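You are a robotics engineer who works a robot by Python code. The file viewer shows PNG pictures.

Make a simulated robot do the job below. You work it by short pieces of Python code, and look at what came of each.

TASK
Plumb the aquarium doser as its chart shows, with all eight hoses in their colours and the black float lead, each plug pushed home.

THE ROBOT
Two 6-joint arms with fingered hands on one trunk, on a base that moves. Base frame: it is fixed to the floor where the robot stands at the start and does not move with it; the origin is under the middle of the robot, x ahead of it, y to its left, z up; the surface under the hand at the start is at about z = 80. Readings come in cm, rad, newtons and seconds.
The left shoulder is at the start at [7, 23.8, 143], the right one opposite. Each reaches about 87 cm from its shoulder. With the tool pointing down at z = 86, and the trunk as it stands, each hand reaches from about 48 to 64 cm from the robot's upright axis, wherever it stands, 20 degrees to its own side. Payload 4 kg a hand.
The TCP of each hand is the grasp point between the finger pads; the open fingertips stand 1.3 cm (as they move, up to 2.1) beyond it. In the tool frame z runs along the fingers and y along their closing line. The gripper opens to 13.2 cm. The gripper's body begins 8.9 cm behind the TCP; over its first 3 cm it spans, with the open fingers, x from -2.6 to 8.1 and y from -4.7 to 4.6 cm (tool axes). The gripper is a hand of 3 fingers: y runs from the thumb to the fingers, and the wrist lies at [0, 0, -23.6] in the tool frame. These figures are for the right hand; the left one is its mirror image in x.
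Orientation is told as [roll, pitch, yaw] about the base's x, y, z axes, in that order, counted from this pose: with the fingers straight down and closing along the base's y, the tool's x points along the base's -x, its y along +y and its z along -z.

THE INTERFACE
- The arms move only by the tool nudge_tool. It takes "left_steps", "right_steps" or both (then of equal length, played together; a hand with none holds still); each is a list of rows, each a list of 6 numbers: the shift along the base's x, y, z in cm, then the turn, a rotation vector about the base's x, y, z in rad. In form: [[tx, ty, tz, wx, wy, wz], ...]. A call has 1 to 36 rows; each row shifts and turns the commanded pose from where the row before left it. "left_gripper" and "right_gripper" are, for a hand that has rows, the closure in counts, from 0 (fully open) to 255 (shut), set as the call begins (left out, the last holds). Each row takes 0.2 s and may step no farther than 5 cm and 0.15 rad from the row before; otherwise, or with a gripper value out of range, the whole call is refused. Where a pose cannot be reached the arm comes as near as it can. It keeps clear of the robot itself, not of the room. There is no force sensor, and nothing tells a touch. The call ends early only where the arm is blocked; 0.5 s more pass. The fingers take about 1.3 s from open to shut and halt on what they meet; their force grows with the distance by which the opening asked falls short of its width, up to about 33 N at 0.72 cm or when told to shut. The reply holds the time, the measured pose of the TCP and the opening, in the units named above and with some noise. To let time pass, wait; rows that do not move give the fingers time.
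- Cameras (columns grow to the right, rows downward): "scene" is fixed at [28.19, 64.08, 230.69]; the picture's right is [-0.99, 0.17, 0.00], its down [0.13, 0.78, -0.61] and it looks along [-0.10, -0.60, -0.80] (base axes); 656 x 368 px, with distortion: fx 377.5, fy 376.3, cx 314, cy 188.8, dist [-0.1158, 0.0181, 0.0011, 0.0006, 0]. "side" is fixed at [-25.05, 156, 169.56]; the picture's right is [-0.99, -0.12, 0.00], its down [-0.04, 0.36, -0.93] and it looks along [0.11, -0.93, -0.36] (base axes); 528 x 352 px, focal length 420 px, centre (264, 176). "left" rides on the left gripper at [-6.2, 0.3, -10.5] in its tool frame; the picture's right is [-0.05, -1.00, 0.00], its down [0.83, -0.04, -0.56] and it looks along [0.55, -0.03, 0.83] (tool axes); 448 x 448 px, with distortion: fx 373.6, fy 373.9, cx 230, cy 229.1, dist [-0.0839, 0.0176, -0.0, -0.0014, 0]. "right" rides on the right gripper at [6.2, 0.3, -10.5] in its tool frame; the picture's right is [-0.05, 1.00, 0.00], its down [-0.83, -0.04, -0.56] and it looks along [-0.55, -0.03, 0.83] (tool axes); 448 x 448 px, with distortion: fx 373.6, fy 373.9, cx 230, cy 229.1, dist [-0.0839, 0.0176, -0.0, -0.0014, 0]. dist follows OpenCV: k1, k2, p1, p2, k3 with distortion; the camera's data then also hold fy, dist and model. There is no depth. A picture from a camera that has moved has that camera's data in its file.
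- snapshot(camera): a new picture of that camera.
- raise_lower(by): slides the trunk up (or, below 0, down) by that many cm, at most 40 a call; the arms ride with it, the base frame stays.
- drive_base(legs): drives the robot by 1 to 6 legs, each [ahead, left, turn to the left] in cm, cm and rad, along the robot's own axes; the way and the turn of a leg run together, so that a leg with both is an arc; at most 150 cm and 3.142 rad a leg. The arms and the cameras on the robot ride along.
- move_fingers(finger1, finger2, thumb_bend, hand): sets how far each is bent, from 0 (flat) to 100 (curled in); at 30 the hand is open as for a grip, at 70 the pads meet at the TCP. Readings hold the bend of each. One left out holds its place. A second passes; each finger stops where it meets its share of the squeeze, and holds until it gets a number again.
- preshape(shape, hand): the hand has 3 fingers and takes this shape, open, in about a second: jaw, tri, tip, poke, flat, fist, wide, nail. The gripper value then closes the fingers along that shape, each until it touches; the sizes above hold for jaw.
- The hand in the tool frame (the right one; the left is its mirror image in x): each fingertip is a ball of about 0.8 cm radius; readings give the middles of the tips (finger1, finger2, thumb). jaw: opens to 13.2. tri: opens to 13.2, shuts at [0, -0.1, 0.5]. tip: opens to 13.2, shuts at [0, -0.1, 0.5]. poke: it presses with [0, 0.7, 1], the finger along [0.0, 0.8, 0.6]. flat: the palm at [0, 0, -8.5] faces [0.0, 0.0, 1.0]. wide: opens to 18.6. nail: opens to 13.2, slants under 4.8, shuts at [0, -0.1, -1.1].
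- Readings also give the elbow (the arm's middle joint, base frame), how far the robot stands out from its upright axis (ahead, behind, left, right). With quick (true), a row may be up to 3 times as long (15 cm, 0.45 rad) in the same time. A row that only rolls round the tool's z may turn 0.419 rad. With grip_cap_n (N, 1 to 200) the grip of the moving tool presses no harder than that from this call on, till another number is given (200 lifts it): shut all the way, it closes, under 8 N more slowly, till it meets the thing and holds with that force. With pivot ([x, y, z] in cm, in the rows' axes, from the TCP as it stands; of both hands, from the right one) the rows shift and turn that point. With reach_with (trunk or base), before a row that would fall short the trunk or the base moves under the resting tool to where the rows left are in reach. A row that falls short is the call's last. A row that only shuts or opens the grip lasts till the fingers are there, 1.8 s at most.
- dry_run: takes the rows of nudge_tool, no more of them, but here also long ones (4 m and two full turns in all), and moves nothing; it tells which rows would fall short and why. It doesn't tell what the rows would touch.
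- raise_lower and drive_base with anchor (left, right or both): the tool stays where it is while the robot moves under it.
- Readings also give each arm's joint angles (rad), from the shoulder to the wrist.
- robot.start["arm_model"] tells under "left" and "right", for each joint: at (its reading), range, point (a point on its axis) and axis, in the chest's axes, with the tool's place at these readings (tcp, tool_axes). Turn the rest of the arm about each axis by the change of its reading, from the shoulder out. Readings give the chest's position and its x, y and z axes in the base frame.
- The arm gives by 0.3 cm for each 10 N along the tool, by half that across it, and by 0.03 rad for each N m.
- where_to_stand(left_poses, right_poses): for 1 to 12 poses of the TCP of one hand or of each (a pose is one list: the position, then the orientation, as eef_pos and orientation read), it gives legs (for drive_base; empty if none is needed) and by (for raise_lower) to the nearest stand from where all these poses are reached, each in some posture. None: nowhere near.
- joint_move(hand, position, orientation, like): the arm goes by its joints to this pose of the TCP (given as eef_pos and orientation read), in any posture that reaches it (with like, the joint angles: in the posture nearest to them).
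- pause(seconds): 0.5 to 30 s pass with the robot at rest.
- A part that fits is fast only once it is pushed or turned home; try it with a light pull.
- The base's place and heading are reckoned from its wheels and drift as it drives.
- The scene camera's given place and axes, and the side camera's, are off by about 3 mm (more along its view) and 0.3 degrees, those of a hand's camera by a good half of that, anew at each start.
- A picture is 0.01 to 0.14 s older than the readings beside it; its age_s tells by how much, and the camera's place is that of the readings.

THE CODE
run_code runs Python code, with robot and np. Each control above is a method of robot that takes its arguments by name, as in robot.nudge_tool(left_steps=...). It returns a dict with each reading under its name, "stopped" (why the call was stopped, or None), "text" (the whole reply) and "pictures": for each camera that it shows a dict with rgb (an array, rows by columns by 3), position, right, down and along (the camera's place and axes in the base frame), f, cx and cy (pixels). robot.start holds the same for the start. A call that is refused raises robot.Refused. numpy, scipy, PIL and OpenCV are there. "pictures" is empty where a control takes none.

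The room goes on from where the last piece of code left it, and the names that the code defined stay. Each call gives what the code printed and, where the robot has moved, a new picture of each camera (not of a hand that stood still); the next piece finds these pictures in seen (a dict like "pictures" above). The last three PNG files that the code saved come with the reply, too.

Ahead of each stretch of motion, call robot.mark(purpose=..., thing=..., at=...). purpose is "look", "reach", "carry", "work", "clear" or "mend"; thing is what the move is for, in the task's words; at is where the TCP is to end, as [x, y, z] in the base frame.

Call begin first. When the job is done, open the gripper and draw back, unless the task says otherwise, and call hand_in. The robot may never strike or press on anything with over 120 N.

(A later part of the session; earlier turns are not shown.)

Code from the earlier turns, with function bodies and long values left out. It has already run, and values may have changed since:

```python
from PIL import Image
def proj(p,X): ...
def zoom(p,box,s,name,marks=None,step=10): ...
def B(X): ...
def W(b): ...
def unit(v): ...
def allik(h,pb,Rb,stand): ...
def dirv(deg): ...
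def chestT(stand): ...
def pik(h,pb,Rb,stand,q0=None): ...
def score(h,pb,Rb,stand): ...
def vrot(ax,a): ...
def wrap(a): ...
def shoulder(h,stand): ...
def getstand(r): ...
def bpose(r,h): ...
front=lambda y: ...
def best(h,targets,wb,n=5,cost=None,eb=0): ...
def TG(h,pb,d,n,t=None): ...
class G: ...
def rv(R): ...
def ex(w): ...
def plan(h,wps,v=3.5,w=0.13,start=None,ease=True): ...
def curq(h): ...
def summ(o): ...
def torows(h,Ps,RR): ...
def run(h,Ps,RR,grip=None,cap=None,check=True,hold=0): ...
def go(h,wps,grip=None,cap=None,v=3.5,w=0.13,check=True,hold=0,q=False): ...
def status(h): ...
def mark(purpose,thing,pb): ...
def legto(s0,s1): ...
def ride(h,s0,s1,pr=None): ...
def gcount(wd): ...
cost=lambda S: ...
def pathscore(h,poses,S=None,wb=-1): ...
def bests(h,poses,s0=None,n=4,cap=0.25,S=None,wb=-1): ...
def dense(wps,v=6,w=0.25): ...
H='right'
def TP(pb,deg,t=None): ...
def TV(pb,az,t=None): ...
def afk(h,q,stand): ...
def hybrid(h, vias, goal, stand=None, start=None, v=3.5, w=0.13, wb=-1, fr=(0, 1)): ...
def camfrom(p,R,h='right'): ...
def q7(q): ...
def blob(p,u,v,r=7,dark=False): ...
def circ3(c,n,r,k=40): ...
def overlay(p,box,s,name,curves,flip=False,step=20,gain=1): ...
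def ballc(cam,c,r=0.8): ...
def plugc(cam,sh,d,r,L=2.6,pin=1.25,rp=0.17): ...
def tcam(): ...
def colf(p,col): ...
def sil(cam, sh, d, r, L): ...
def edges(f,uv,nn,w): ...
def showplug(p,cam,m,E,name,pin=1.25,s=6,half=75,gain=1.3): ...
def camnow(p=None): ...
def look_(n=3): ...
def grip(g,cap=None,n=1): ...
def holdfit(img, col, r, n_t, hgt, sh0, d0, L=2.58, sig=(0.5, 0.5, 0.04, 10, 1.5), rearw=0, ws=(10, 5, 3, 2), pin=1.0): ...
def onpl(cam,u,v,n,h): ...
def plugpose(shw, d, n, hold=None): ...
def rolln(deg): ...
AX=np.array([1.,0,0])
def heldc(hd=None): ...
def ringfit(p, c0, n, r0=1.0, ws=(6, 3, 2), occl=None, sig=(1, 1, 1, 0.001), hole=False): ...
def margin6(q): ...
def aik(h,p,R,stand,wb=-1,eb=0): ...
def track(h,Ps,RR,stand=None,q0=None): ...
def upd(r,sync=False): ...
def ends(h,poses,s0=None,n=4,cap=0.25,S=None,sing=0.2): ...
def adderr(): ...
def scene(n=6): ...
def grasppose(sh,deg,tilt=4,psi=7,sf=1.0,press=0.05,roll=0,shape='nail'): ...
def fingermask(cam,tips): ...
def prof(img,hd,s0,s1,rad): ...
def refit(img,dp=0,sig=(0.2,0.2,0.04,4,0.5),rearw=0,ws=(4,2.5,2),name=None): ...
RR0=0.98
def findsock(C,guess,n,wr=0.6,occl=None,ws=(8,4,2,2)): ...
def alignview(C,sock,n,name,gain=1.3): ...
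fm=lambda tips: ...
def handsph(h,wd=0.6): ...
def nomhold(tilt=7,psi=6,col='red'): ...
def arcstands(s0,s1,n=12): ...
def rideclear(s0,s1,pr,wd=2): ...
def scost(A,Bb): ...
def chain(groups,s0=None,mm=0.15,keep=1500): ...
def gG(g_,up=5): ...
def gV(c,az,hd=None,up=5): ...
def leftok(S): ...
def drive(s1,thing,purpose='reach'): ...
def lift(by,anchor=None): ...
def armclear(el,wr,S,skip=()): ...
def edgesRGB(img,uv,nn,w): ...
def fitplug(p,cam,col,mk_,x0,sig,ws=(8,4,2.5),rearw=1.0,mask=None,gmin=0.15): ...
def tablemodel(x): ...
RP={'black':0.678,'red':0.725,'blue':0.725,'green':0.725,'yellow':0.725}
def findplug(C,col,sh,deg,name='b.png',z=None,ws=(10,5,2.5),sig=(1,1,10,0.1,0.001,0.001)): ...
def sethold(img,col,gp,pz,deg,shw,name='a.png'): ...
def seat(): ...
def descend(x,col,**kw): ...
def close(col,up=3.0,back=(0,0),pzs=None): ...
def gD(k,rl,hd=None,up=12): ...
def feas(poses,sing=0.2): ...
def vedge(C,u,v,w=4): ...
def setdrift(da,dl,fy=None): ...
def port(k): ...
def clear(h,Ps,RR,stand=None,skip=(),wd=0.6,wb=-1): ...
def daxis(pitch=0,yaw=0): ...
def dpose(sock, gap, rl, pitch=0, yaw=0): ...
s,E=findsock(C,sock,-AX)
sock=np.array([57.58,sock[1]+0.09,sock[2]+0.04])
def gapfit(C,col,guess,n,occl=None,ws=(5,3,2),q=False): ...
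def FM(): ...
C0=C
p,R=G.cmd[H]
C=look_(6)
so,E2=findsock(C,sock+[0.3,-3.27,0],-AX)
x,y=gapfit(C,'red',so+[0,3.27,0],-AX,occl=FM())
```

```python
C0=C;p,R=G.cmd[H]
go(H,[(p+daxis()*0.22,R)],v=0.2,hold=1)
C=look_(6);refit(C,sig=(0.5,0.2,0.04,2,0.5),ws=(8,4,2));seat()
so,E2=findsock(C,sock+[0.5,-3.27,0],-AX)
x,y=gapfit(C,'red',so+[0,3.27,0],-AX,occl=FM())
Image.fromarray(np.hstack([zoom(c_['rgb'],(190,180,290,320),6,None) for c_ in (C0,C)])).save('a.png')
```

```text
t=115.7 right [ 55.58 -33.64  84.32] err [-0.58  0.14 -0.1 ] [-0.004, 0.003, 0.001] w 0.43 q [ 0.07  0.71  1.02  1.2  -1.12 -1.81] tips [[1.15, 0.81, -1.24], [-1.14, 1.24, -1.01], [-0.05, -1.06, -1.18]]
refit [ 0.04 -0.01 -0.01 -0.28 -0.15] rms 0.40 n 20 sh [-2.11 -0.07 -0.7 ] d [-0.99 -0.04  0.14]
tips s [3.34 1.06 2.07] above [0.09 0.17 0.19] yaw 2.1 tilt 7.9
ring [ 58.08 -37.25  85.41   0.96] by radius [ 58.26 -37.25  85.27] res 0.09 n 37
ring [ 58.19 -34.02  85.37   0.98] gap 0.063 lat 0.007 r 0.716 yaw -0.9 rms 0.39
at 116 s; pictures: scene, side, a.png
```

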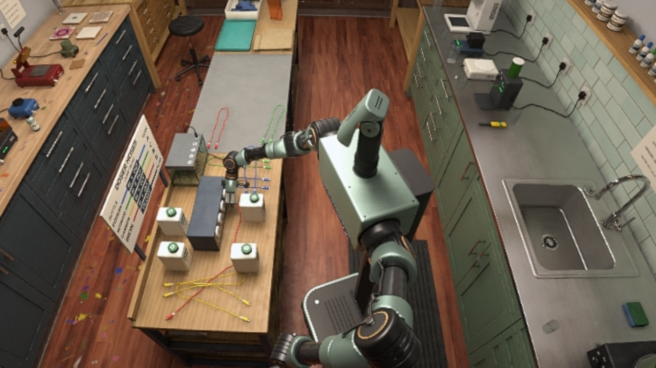

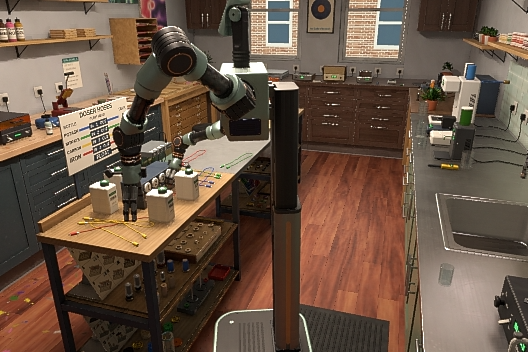

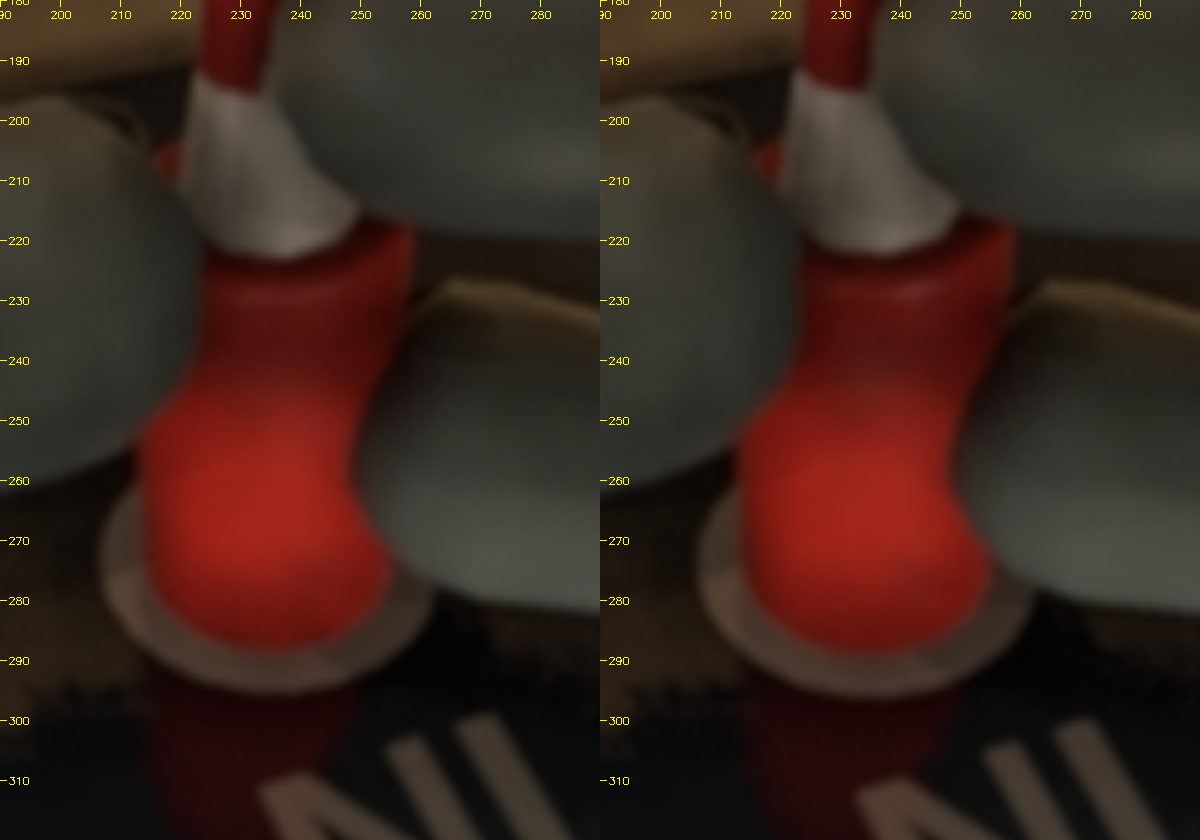

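```python
C0=C;p,R=G.cmd[H]
run(H,np.array([p-daxis()*0.45,p-daxis()*0.75,p-daxis()*0.95]),np.array([R]*3),grip=255,cap=10,hold=1);status(H)
C=look_(6);refit(C,sig=(0.5,0.2,0.04,2,0.5),ws=(8,4,2));seat()
so,E2=findsock(C,sock+[-0.1,-3.27,0],-AX)
x,y=gapfit(C,'red',so+[0,3.27,0],-AX,occl=FM())
Image.fromarray(np.hstack([zoom(c_['rgb'],(190,180,290,320),6,None) for c_ in (C0,C)])).save('a.png')
```

```text
t=117.0 right [ 55.43 -33.62  84.11] err [ 0.21  0.14 -0.31] [-0.002, -0.002, 0.002] w 0.4 q [ 0.05  0.72  1.05  1.21 -1.11 -1.8 ] tips [[1.28, 0.99, -1.15], [-1.17, 1.05, -0.96], [-0.01, -1.23, -1.04]]
refit [-0.02 -0.11 -0.01 -1.64 -0.15] rms 0.50 n 22 sh [-2.09 -0.17 -0.69] d [-0.99 -0.07  0.14]
tips s [3.47 1.03 2.04] above [-0.01  0.14  0.06] yaw 3.8 tilt 8.0
ring [ 57.48 -37.31  85.08   0.99] by radius [ 57.38 -37.31  85.16] res 0.11 n 37
ring [ 57.42 -34.05  85.17   0.99] gap 0.079 lat -0.007 r 0.717 yaw 0.8 rms 0.47
at 117 s; pictures: scene, side, a.png
```

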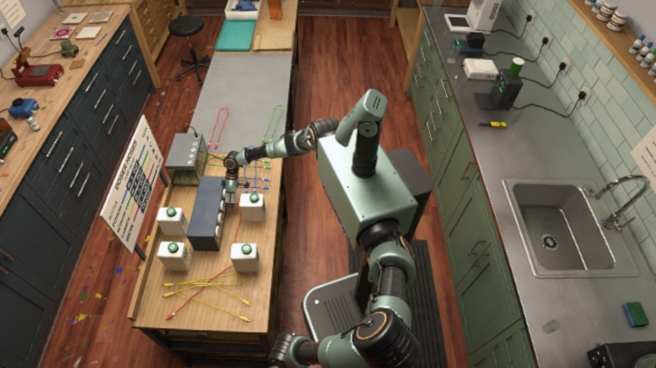

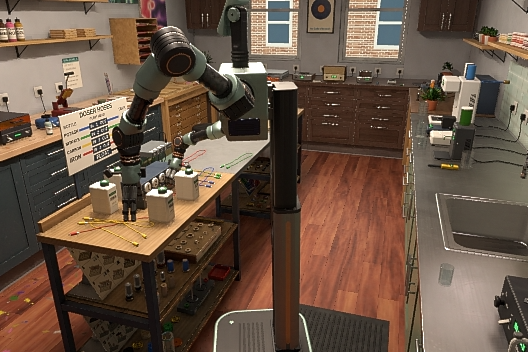

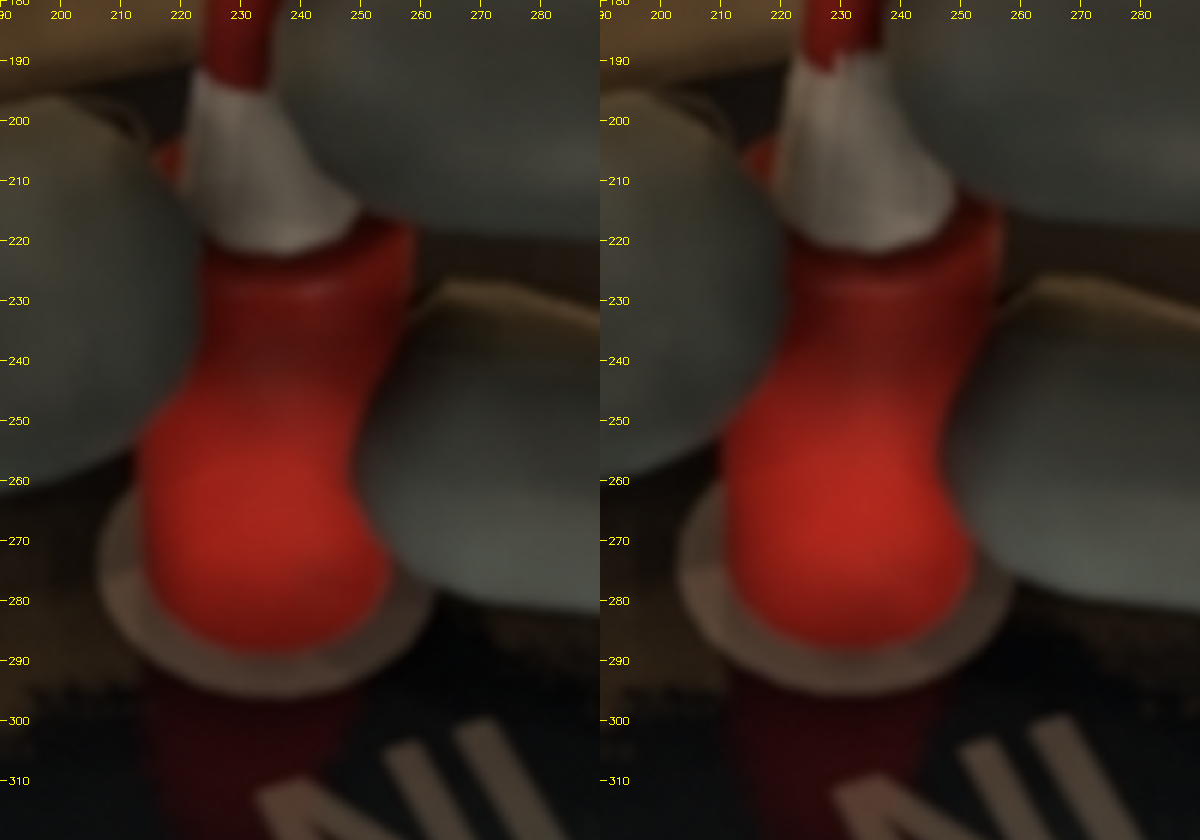

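```python
C0=C;p,R=G.cmd[H]
run(H,np.array([p-daxis()*0.25]),np.array([R]),hold=1);status(H)
C=look_(6);refit(C,sig=(0.5,0.2,0.04,2,0.5),ws=(8,4,2));seat()
so,E2=findsock(C,sock+[-0.3,-3.27,0],-AX)
x,y=gapfit(C,'red',so+[0,3.27,0],-AX,occl=FM())
Image.fromarray(np.hstack([zoom(c_['rgb'],(190,180,290,320),6,None) for c_ in (C0,C)])).save('a.png')
```

```text
t=117.7 right [ 55.26 -33.67  84.23] err [ 0.3   0.09 -0.19] [-0.001, -0.002, 0.004] w 0.39 q [ 0.04  0.72  1.06  1.22 -1.11 -1.79] tips [[1.24, 0.99, -1.01], [-1.17, 1.05, -0.96], [-0.01, -1.23, -1.04]]
refit [ 0.06  0.   -0.02  0.02 -0.14] rms 0.28 n 21 sh [-2.15 -0.17 -0.66] d [-0.99 -0.07  0.14]
tips s [3.48 1.09 2.1 ] above [-0.13  0.16  0.08] yaw 3.8 tilt 8.2
ring [ 57.28 -37.32  85.15   0.98] by radius [ 57.25 -37.32  85.17] res 0.14 n 40
ring [ 57.26 -34.07  85.21   0.98] gap 0.187 lat -0.018 r 0.716 yaw 0.8 rms 0.25
at 118 s; pictures: scene, side, a.png
```

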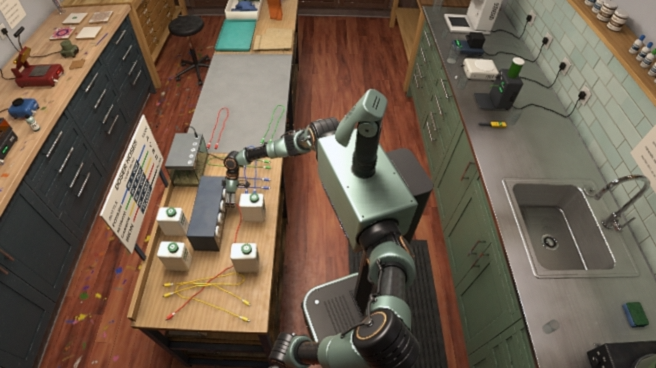

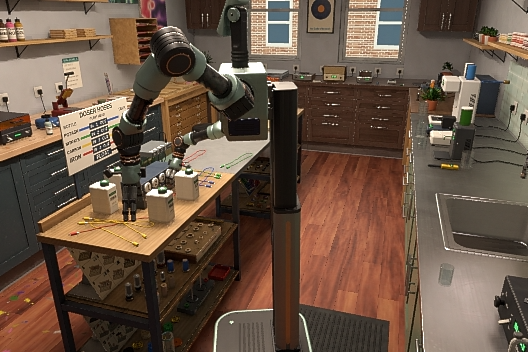

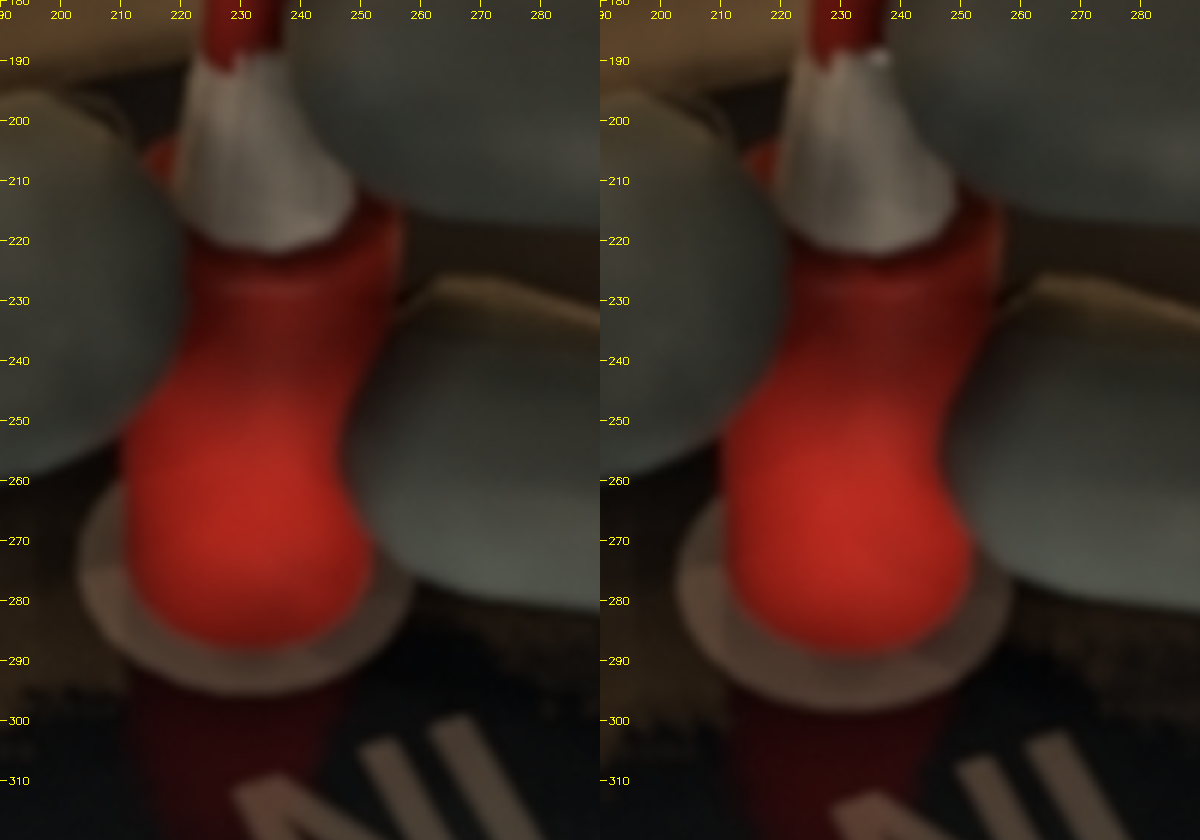

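```python
mark('work','red hose plug into doser IN 4',G.cmd[H][0]+[0.8,0,0])
def lean(yaw,tilt,back=0,s=2.0):
    hd=G.hold;p,R=G.cmd[H];c=p+R@(hd['sh']-hd['d']*s);d=R@hd['d'];n=R@hd['n']
    Q=ex(n*np.radians(yaw))@ex(np.cross(d,n)*np.radians(tilt))
    return c+Q@(p-c)-d*back,Q@R
g_=lean(3.5,2.5)
print(g_[1].T@AX,G.cmd[H][1].T@AX,clear(H,[g_[0]],[g_[1]]))
C0=C
go(H,[g_],grip=255,cap=2,v=0.3,w=0.03,hold=1)
C=look_(6);refit(C,dp=-2.0,sig=(0.5,0.3,0.1,4,0.5),ws=(10,4,2));seat()
so,E2=findsock(C,sock+[-0.1,-3.27,0],-AX)
x,y=gapfit(C,'red',so+[0,3.27,0],-AX,occl=FM())
Image.fromarray(np.hstack([zoom(c_['rgb'],(190,180,290,320),6,None) for c_ in (C0,C)])).save('a.png')
```

```text
[-0.98 -0.12  0.18] [-0.99 -0.06  0.14] {'doser': (1.0, 0, 1), 'FR': (1.8, 0, 12), 'table': (3.8, 0, 16), 'heads': (0.74, 0, 7)}
t=119.0 right [ 55.23 -33.69  84.23] err [ 0.22  0.06 -0.19] [0.003, 0.002, -0.002] w 0.49 q [ 0.    0.73  1.09  1.26 -1.05 -1.86] tips [[1.17, 1.06, -0.96], [-1.17, 1.05, -0.96], [0.01, -1.31, -1.2]]
refit [ 0.07 -0.12 -0.1  -2.49 -0.12] rms 0.27 n 20 sh [-2.19 -0.3  -0.49] d [-0.98 -0.11  0.18]
tips s [3.52 1.23 2.17] above [-0.14  0.28  0.31] yaw 6.3 tilt 10.2
ring [ 57.48 -37.28  85.08   0.99] by radius [ 57.35 -37.29  85.17] res 0.07 n 35
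ring [ 57.4  -34.02  85.14   0.99] gap 0.230 lat -0.003 r 0.710 yaw -0.1 rms 0.23
at 119 s; pictures: scene, right, side, a.png
```

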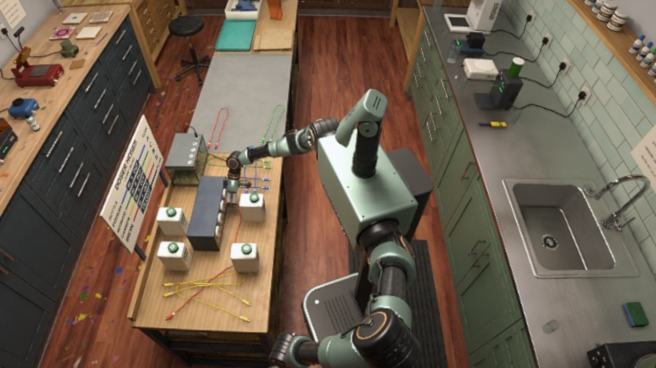

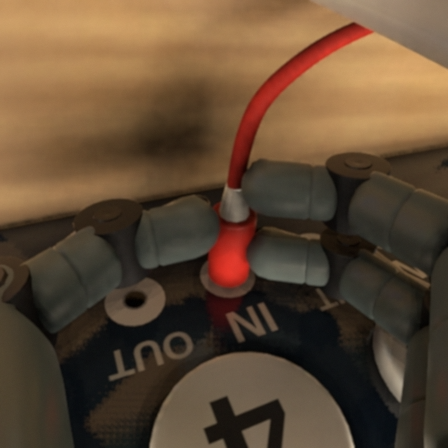

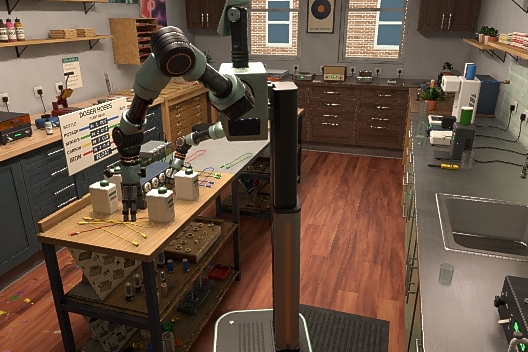

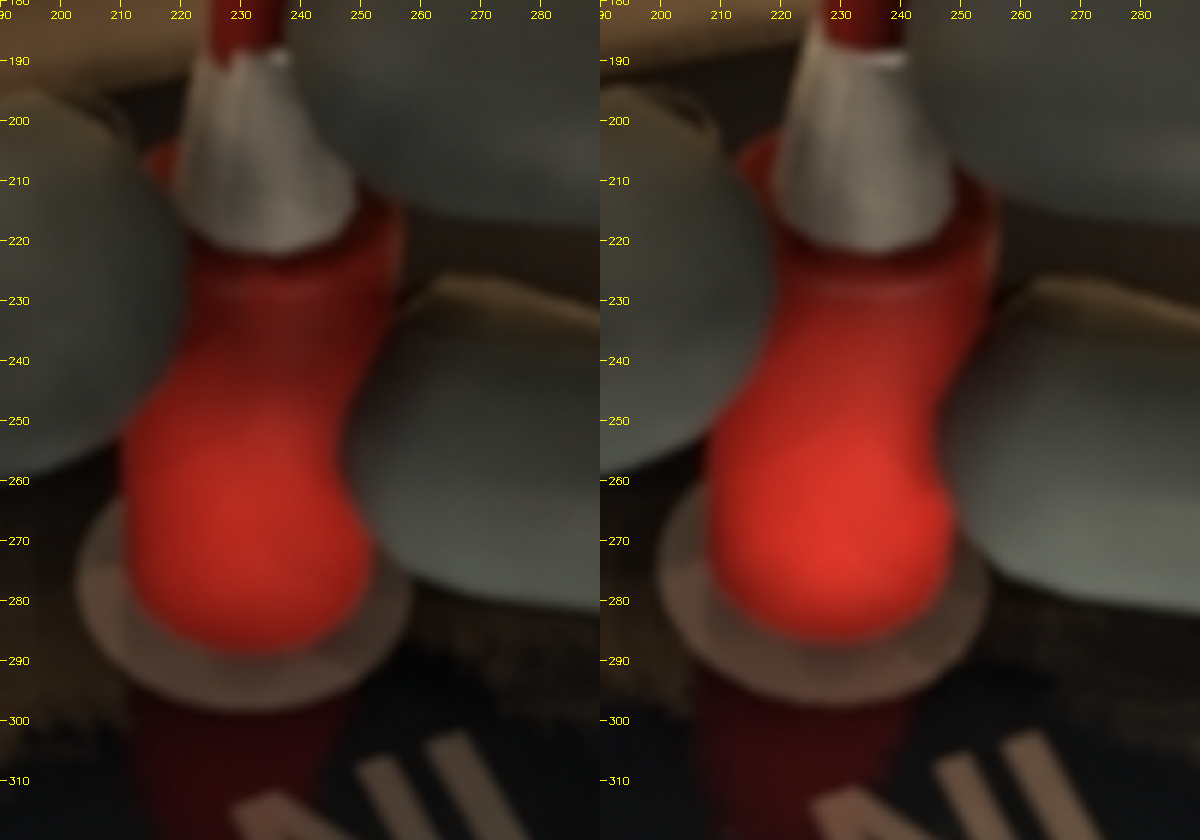

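```python
C0=C;p,R=G.cmd[H];d=daxis()
run(H,np.array([p,p,p+d*0.3,p+d*0.6,p+d*0.85]),np.array([R]*5),grip=255,cap=200,hold=1);status(H)
C=look_(6);refit(C,sig=(0.5,0.3,0.05,4,0.5),ws=(10,4,2));seat()
so,E2=findsock(C,sock+[0.3,-3.27,0],-AX)
x,y=gapfit(C,'red',so+[0,3.27,0],-AX,occl=FM())
Image.fromarray(np.hstack([zoom(c_['rgb'],(190,180,290,320),6,None) for c_ in (C0,C)])).save('a.png')
```

```text
t=120.3 right [ 55.44 -33.65  84.32] err [-0.41  0.12 -0.1 ] [0.002, 0.013, -0.001] w 0.31 q [ 0.03  0.72  1.05  1.25 -1.07 -1.87] tips [[1.25, 0.75, -1.14], [-1.17, 1.05, -0.96], [-0.02, -1.18, -1.03]]
refit [ 0.05  0.15 -0.    3.72 -0.03] rms 0.28 n 21 sh [-2.25 -0.15 -0.47] d [-0.98 -0.04  0.18]
tips s [3.6  1.21 2.25] above [0.02 0.28 0.15] yaw 2.5 tilt 10.3
ring [ 57.88 -37.17  85.47   0.96] by radius [ 58.12 -37.16  85.3 ] res 0.04 n 36
ring [ 58.03 -33.94  85.37   0.97] gap 0.189 lat 0.034 r 0.714 yaw -4.3 rms 0.29
at 120 s; pictures: scene, side, a.png
```

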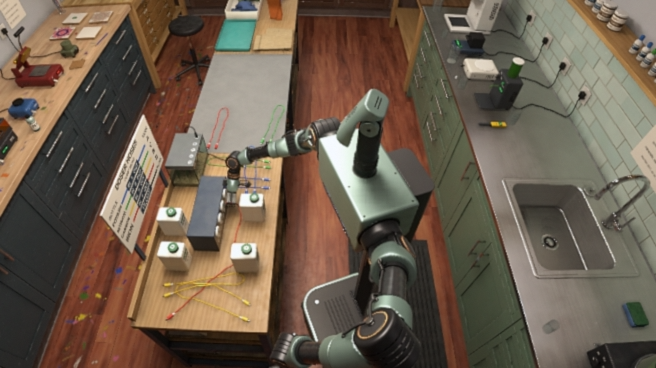

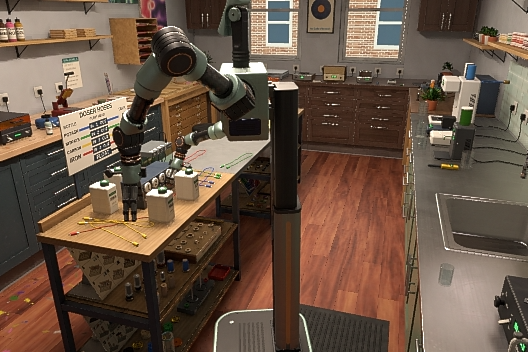

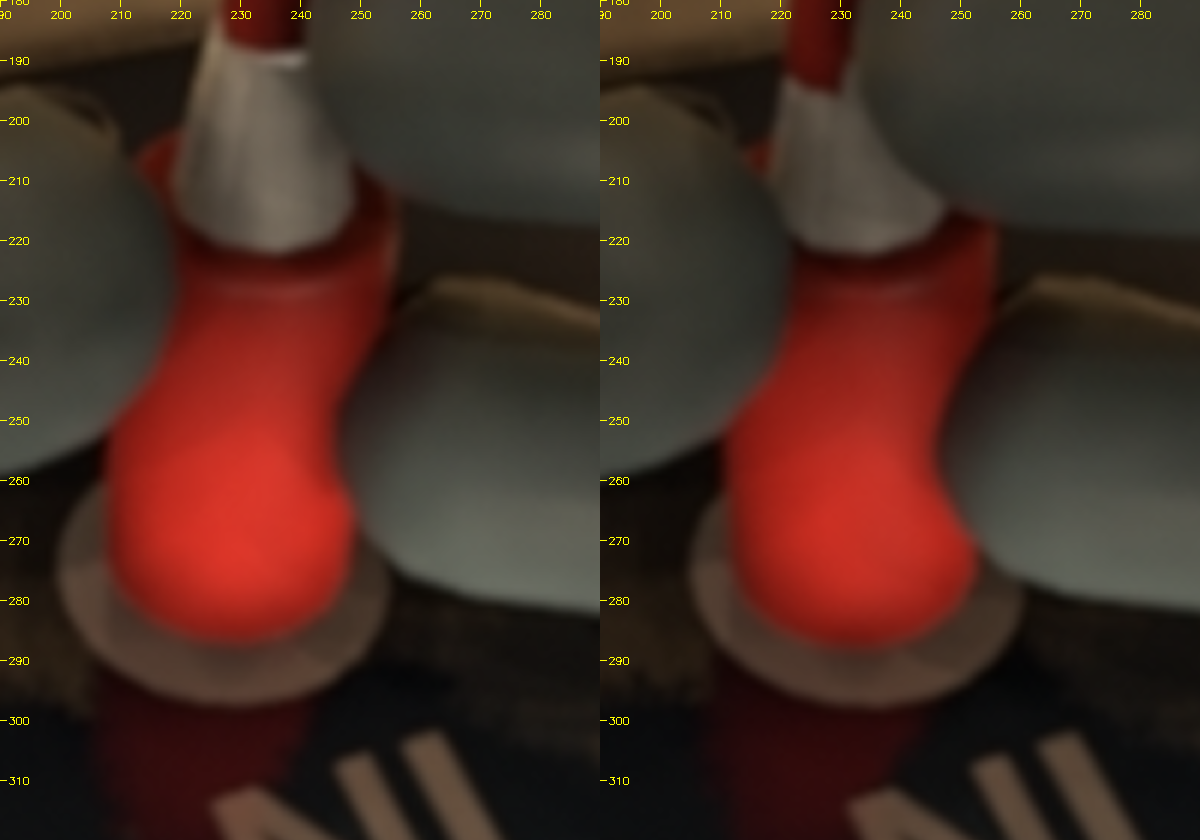

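```python
C0=C
g_=lean(-4.3,0,back=-0.05,s=0.1)
print(clear(H,[g_[0]],[g_[1]]))
go(H,[g_],v=0.2,w=0.03,hold=1)
def gcheck(guess,col,n,C0=None,nb=None):
    C=look_(6);refit(C,sig=(0.5,0.3,0.05,4,0.5),ws=(8,4,2));seat()
    hd=G.hold;p,R=G.cmd[H];g=p+G.off+R@(hd['sh']+hd['d']*0.08)
    x,y=gapfit(C,col,g,n,occl=FM(),q=True);x,y=gapfit(C,col,x[:3],n,occl=FM())
    c=proj(C,W(x[:3])).round();box=(c[0]-50,c[1]-100,c[0]+50,c[1]+40)
    m=G.gm;cur=plugc(C,m[0],m[1],m[2],m[3],0.01)[:1]+[proj(C,circ3(W(x[:3]),W(n),x[3]))]
    Image.fromarray(np.hstack([overlay(C,np.array(box),6,None,[],gain=1.4),overlay(C,np.array(box),6,None,cur,gain=1.4)])).save('a.png')
    return C,x,y
C,x,y=gcheck(sock,'red',-AX)
```

```text
{'doser': (0.1, 0, 1), 'FR': (1.8, 0, 27), 'table': (3.8, 0, 16), 'cFR': (3.8, 0, 27), 'heads': (-0.45, 0, 7)}
t=121.6 right [ 55.6  -33.63  84.28] err [-0.3  0.  -0.2] [-0.0, 0.006, 0.002] w 0.31 q [ 0.02  0.72  1.08  1.22 -1.06 -1.77] tips [[1.25, 0.75, -1.14], [-1.17, 1.05, -0.96], [-0.02, -1.18, -1.03]]
refit [ 0.02  0.02 -0.    0.43 -0.01] rms 0.38 n 22 sh [-2.27 -0.13 -0.47] d [-0.98 -0.04  0.18]
tips s [3.61 1.21 2.27] above [0.03 0.28 0.16] yaw 2.1 tilt 10.3
ring [ 58.23 -33.87  85.21   1.  ] gap 0.121 lat -0.002 r 0.712 yaw -0.6 rms 0.34
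at 122 s; pictures: scene, right, side, a.png
```

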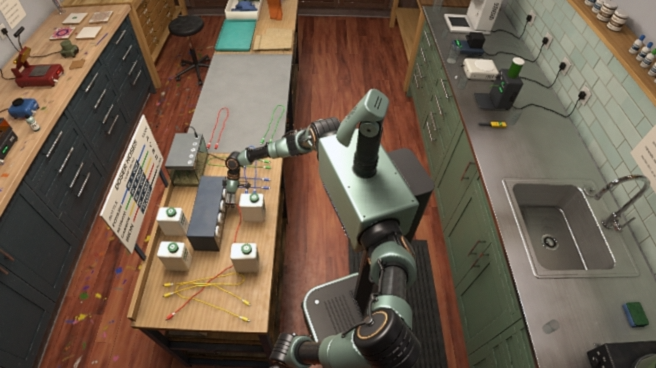

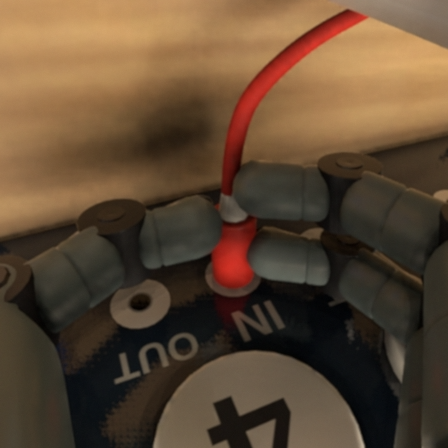

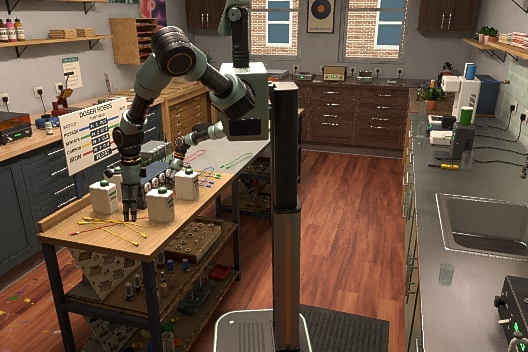

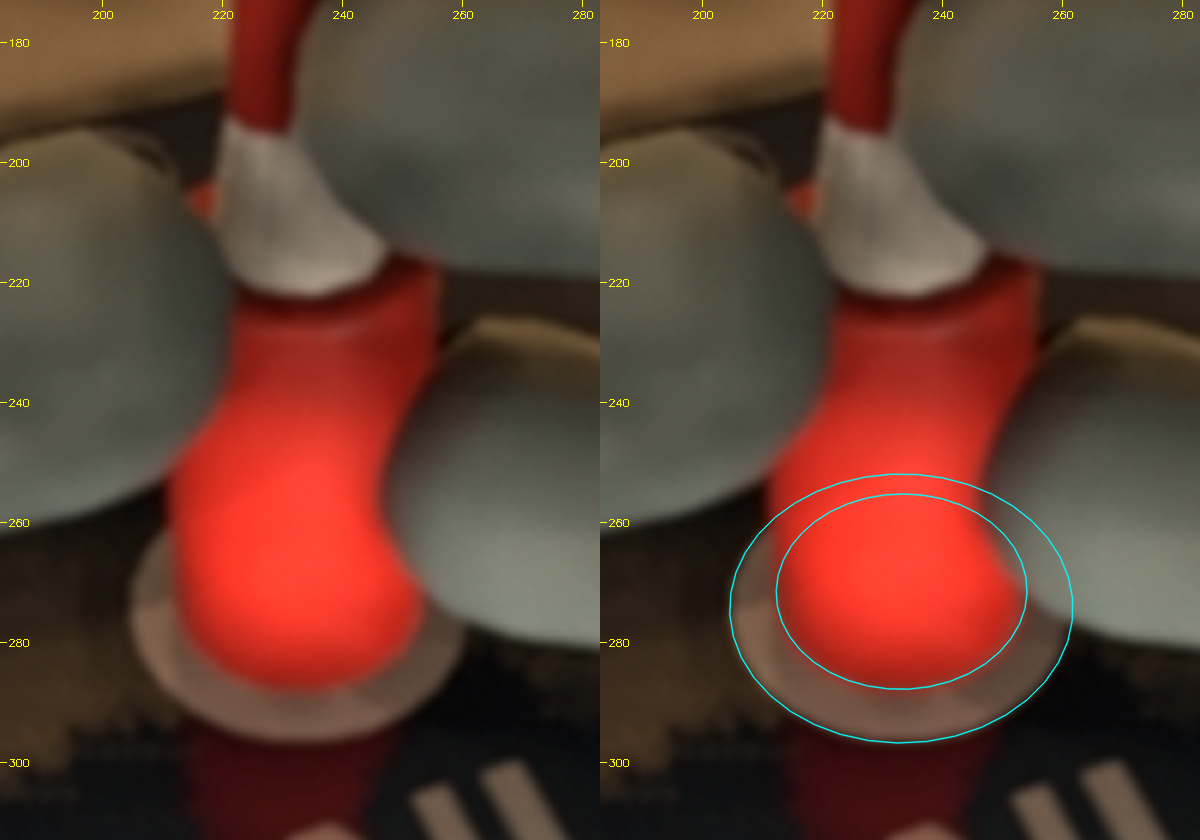

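```python
p,R=G.cmd[H]
go(H,[(p+daxis()*0.35,R)],v=0.2,hold=1)
C,x,y=gcheck(sock,'red',-AX)
```

```text
t=122.3 right [ 55.63 -33.61  84.27] err [-0.62  0.02 -0.21] [-0.002, 0.014, 0.002] w 0.31 q [ 0.04  0.71  1.06  1.21 -1.07 -1.77] tips [[1.25, 0.75, -1.14], [-1.17, 1.05, -0.96], [-0.02, -1.18, -1.03]]
refit [ 0.   -0.   -0.    0.04  0.  ] rms 0.40 n 22 sh [-2.27 -0.13 -0.47] d [-0.98 -0.04  0.18]
tips s [3.62 1.22 2.28] above [0.03 0.28 0.16] yaw 2.1 tilt 10.3
ring [ 58.58 -33.88  85.2    1.01] gap 0.115 lat -0.006 r 0.712 yaw -0.6 rms 0.33
at 122 s; pictures: scene, side, a.png
```

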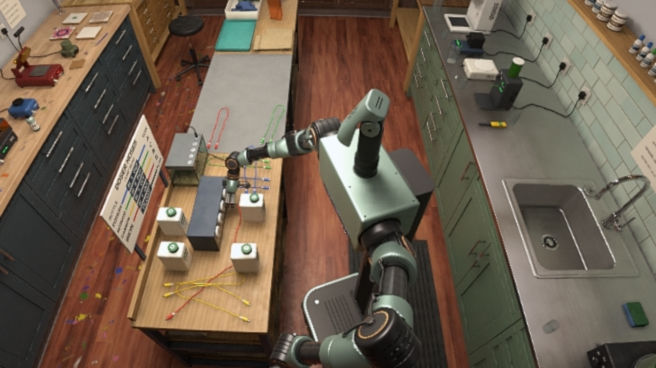

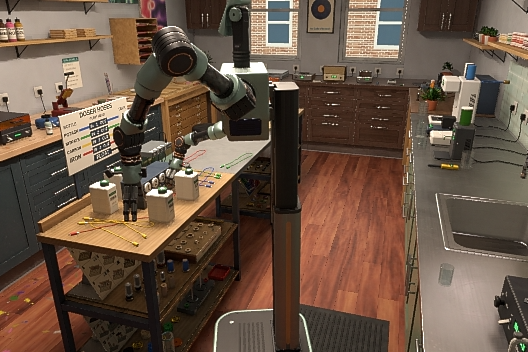

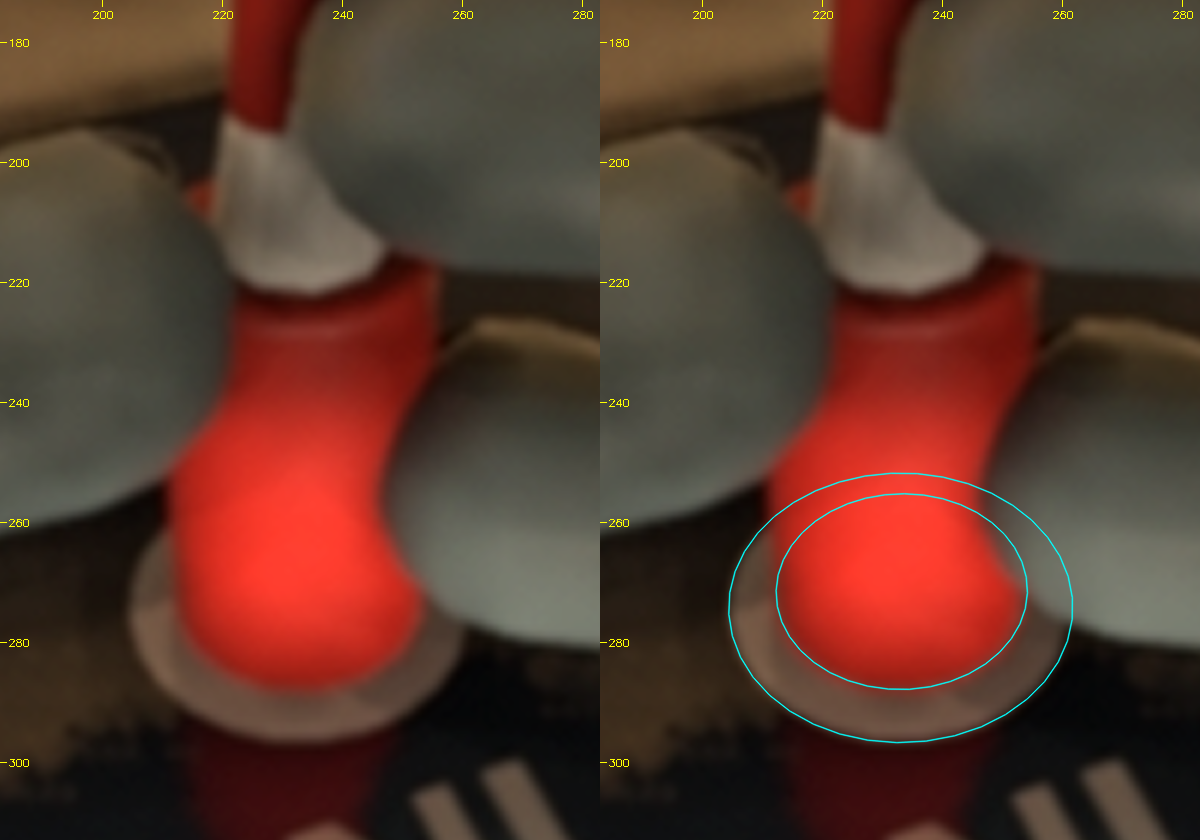

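```python
g_=lean(0,-2.5,back=0.05,s=0.0)
go(H,[g_],v=0.2,w=0.025,hold=1)
h_=G.hold
C,x,y=gcheck(sock,'red',-AX)
```

```text
t=123.3 right [ 55.62 -33.63  84.33] err [-0.54  0.04 -0.23] [0.001, 0.006, 0.004] w 0.31 q [ 0.07  0.71  1.02  1.2  -1.13 -1.79] tips [[1.25, 0.75, -1.14], [-1.17, 1.05, -0.96], [-0.02, -1.18, -1.03]]
refit [ 0.01 -0.    0.01 -0.02  0.04] rms 0.39 n 22 sh [-2.29 -0.13 -0.47] d [-0.98 -0.04  0.18]
tips s [3.63 1.23 2.29] above [0.02 0.28 0.15] yaw 2.1 tilt 10.3
ring [ 58.54 -33.88  85.2    1.01] gap 0.083 lat -0.005 r 0.714 yaw -0.4 rms 0.34
at 123 s; pictures: scene, side, a.png
```

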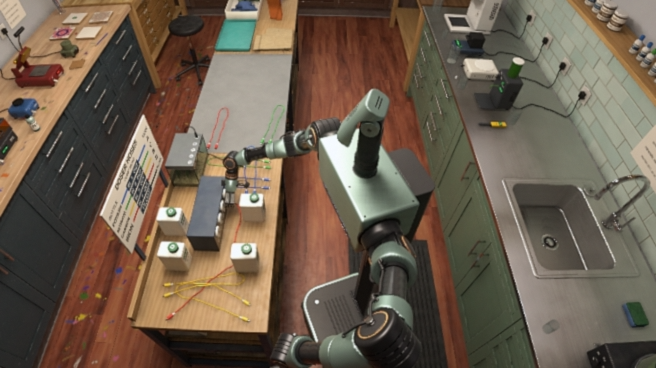

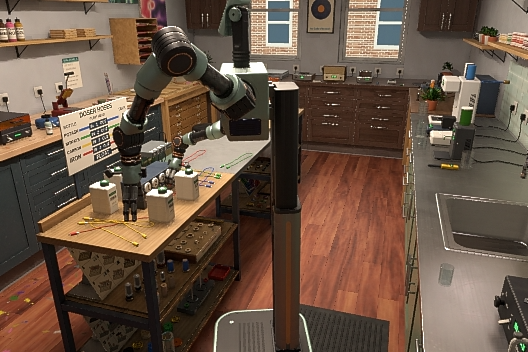

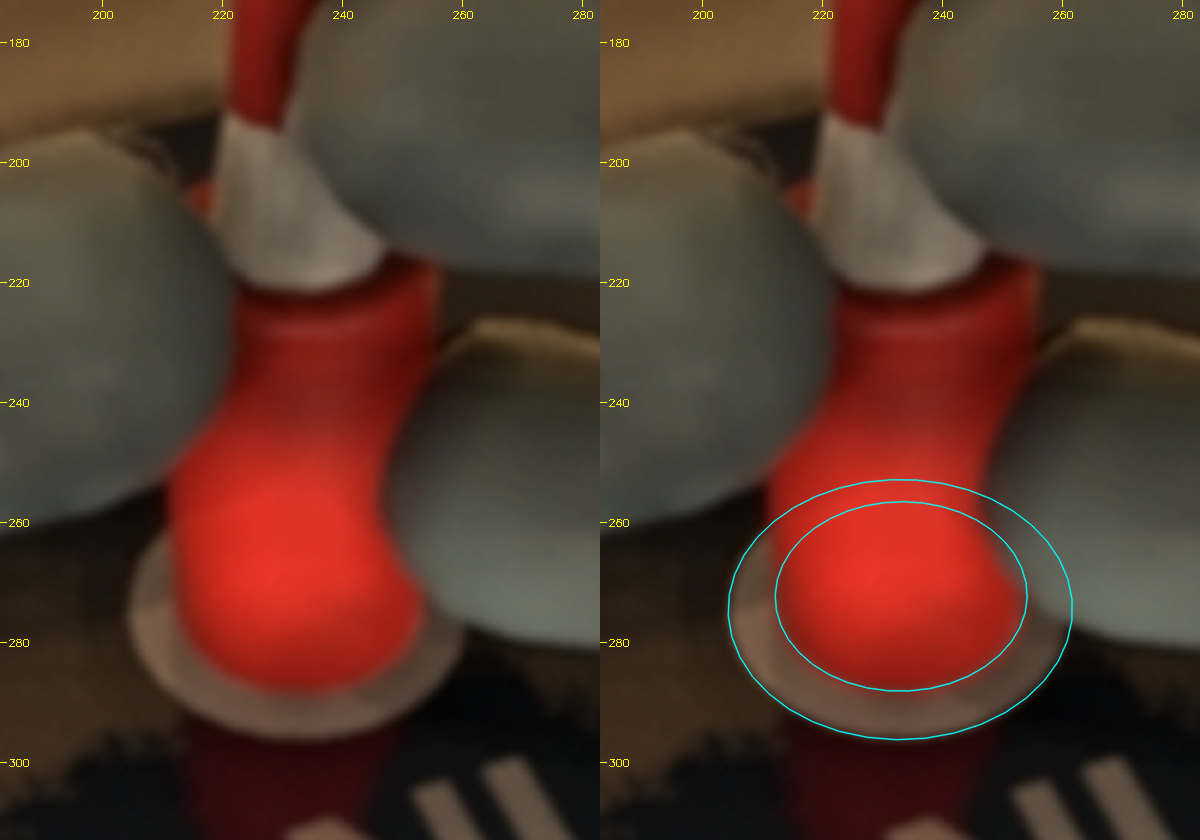

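```python
p,R=G.cmd[H];d=daxis()
run(H,np.array([p-d*0.3,p-d*0.55,p-d*0.6,p-d*0.6,p-d*0.75,p-d*0.9,p-d*1.05]),np.array([R]*7),grip=255,cap=3,hold=1);status(H)
C,x,y=gcheck(sock,'red',-AX)
```

```text
t=124.9 right [ 55.38 -33.56  84.51] err [ 0.26  0.09 -0.05] [0.001, -0.005, 0.004] w 0.35 q [ 0.03  0.72  1.07  1.21 -1.11 -1.77] tips [[1.25, 1.03, -1.03], [-1.17, 1.05, -0.96], [0.01, -1.39, -1.1]]
refit [-0.03 -0.15 -0.04 -2.92 -0.1 ] rms 0.46 n 23 sh [-2.24 -0.28 -0.43] d [-0.98 -0.09  0.18]
tips s [3.64 1.26 2.23] above [-0.05  0.32  0.26] yaw 5.0 tilt 10.4
ring [ 57.46 -34.02  85.13   0.99] gap 0.114 lat -0.032 r 0.715 yaw 2.7 rms 0.48
at 125 s; pictures: scene, side, a.png
```

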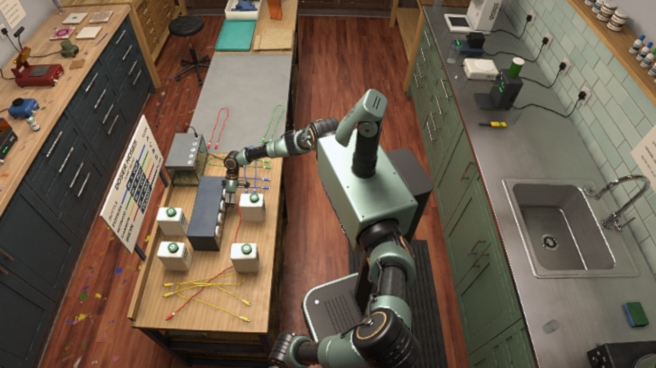

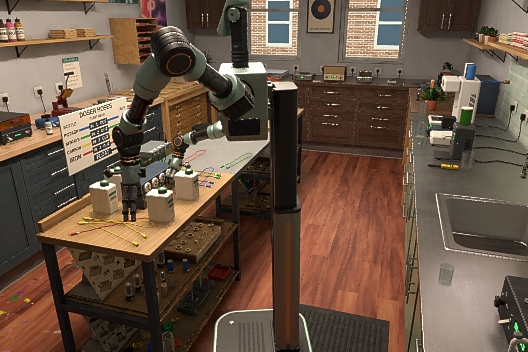

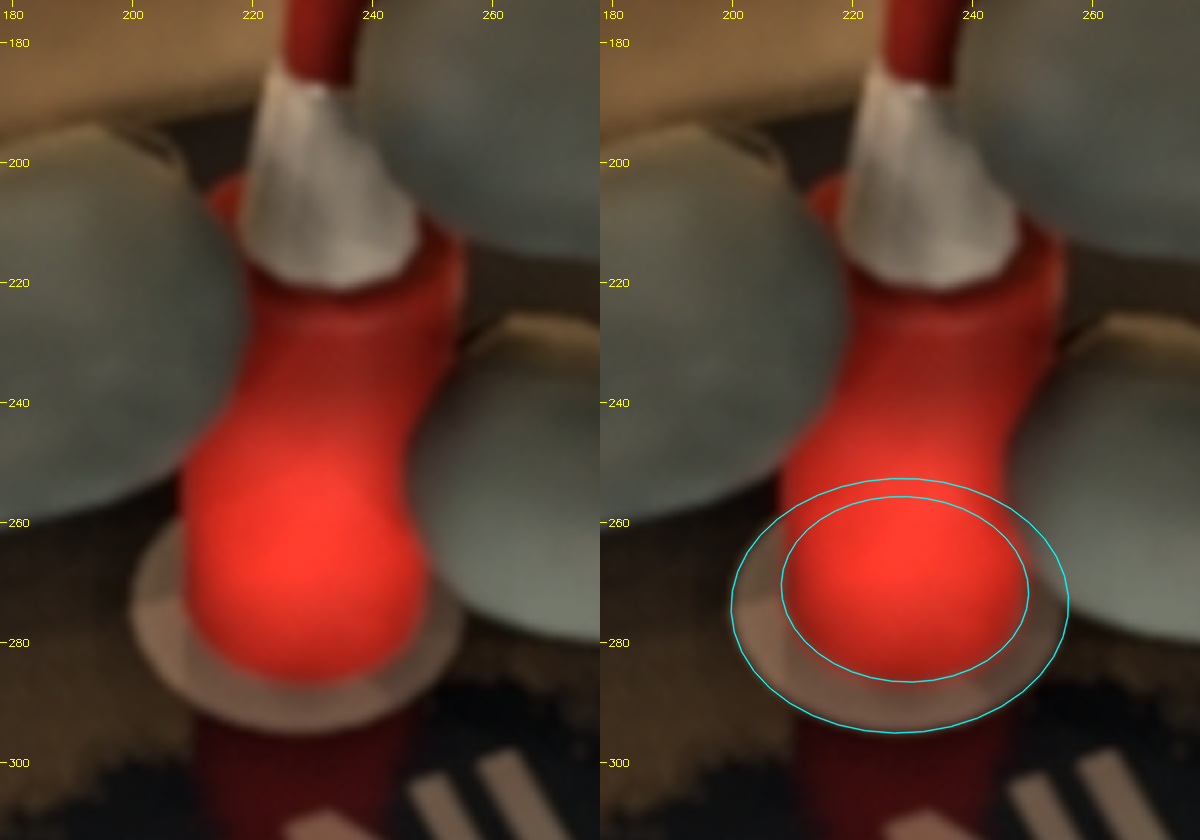

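```python
p,R=G.cmd[H];d=daxis()
run(H,np.array([p-d*0.18,p-d*0.35]),np.array([R]*2),hold=1);status(H)
C,x,y=gcheck(sock,'red',-AX)
```

```text
t=125.7 right [ 54.87 -33.37  84.42] err [ 0.1   0.27 -0.14] [0.001, -0.005, 0.004] w 0.35 q [ 0.02  0.73  1.09  1.22 -1.1  -1.76] tips [[1.17, 0.92, -1.12], [-1.17, 1.05, -0.96], [0.01, -1.39, -1.1]]
refit [ 0.46 -0.   -0.03 -0.09 -0.01] rms 0.39 n 25 sh [-2.68 -0.32 -0.32] d [-0.98 -0.09  0.18]
tips s [4.03 1.72 2.68] above [0.09 0.35 0.29] yaw 5.1 tilt 10.4
ring [ 57.57 -34.04  85.1    0.99] gap 0.159 lat -0.033 r 0.716 yaw 2.9 rms 0.33
at 126 s; pictures: scene, right, side, a.png
```

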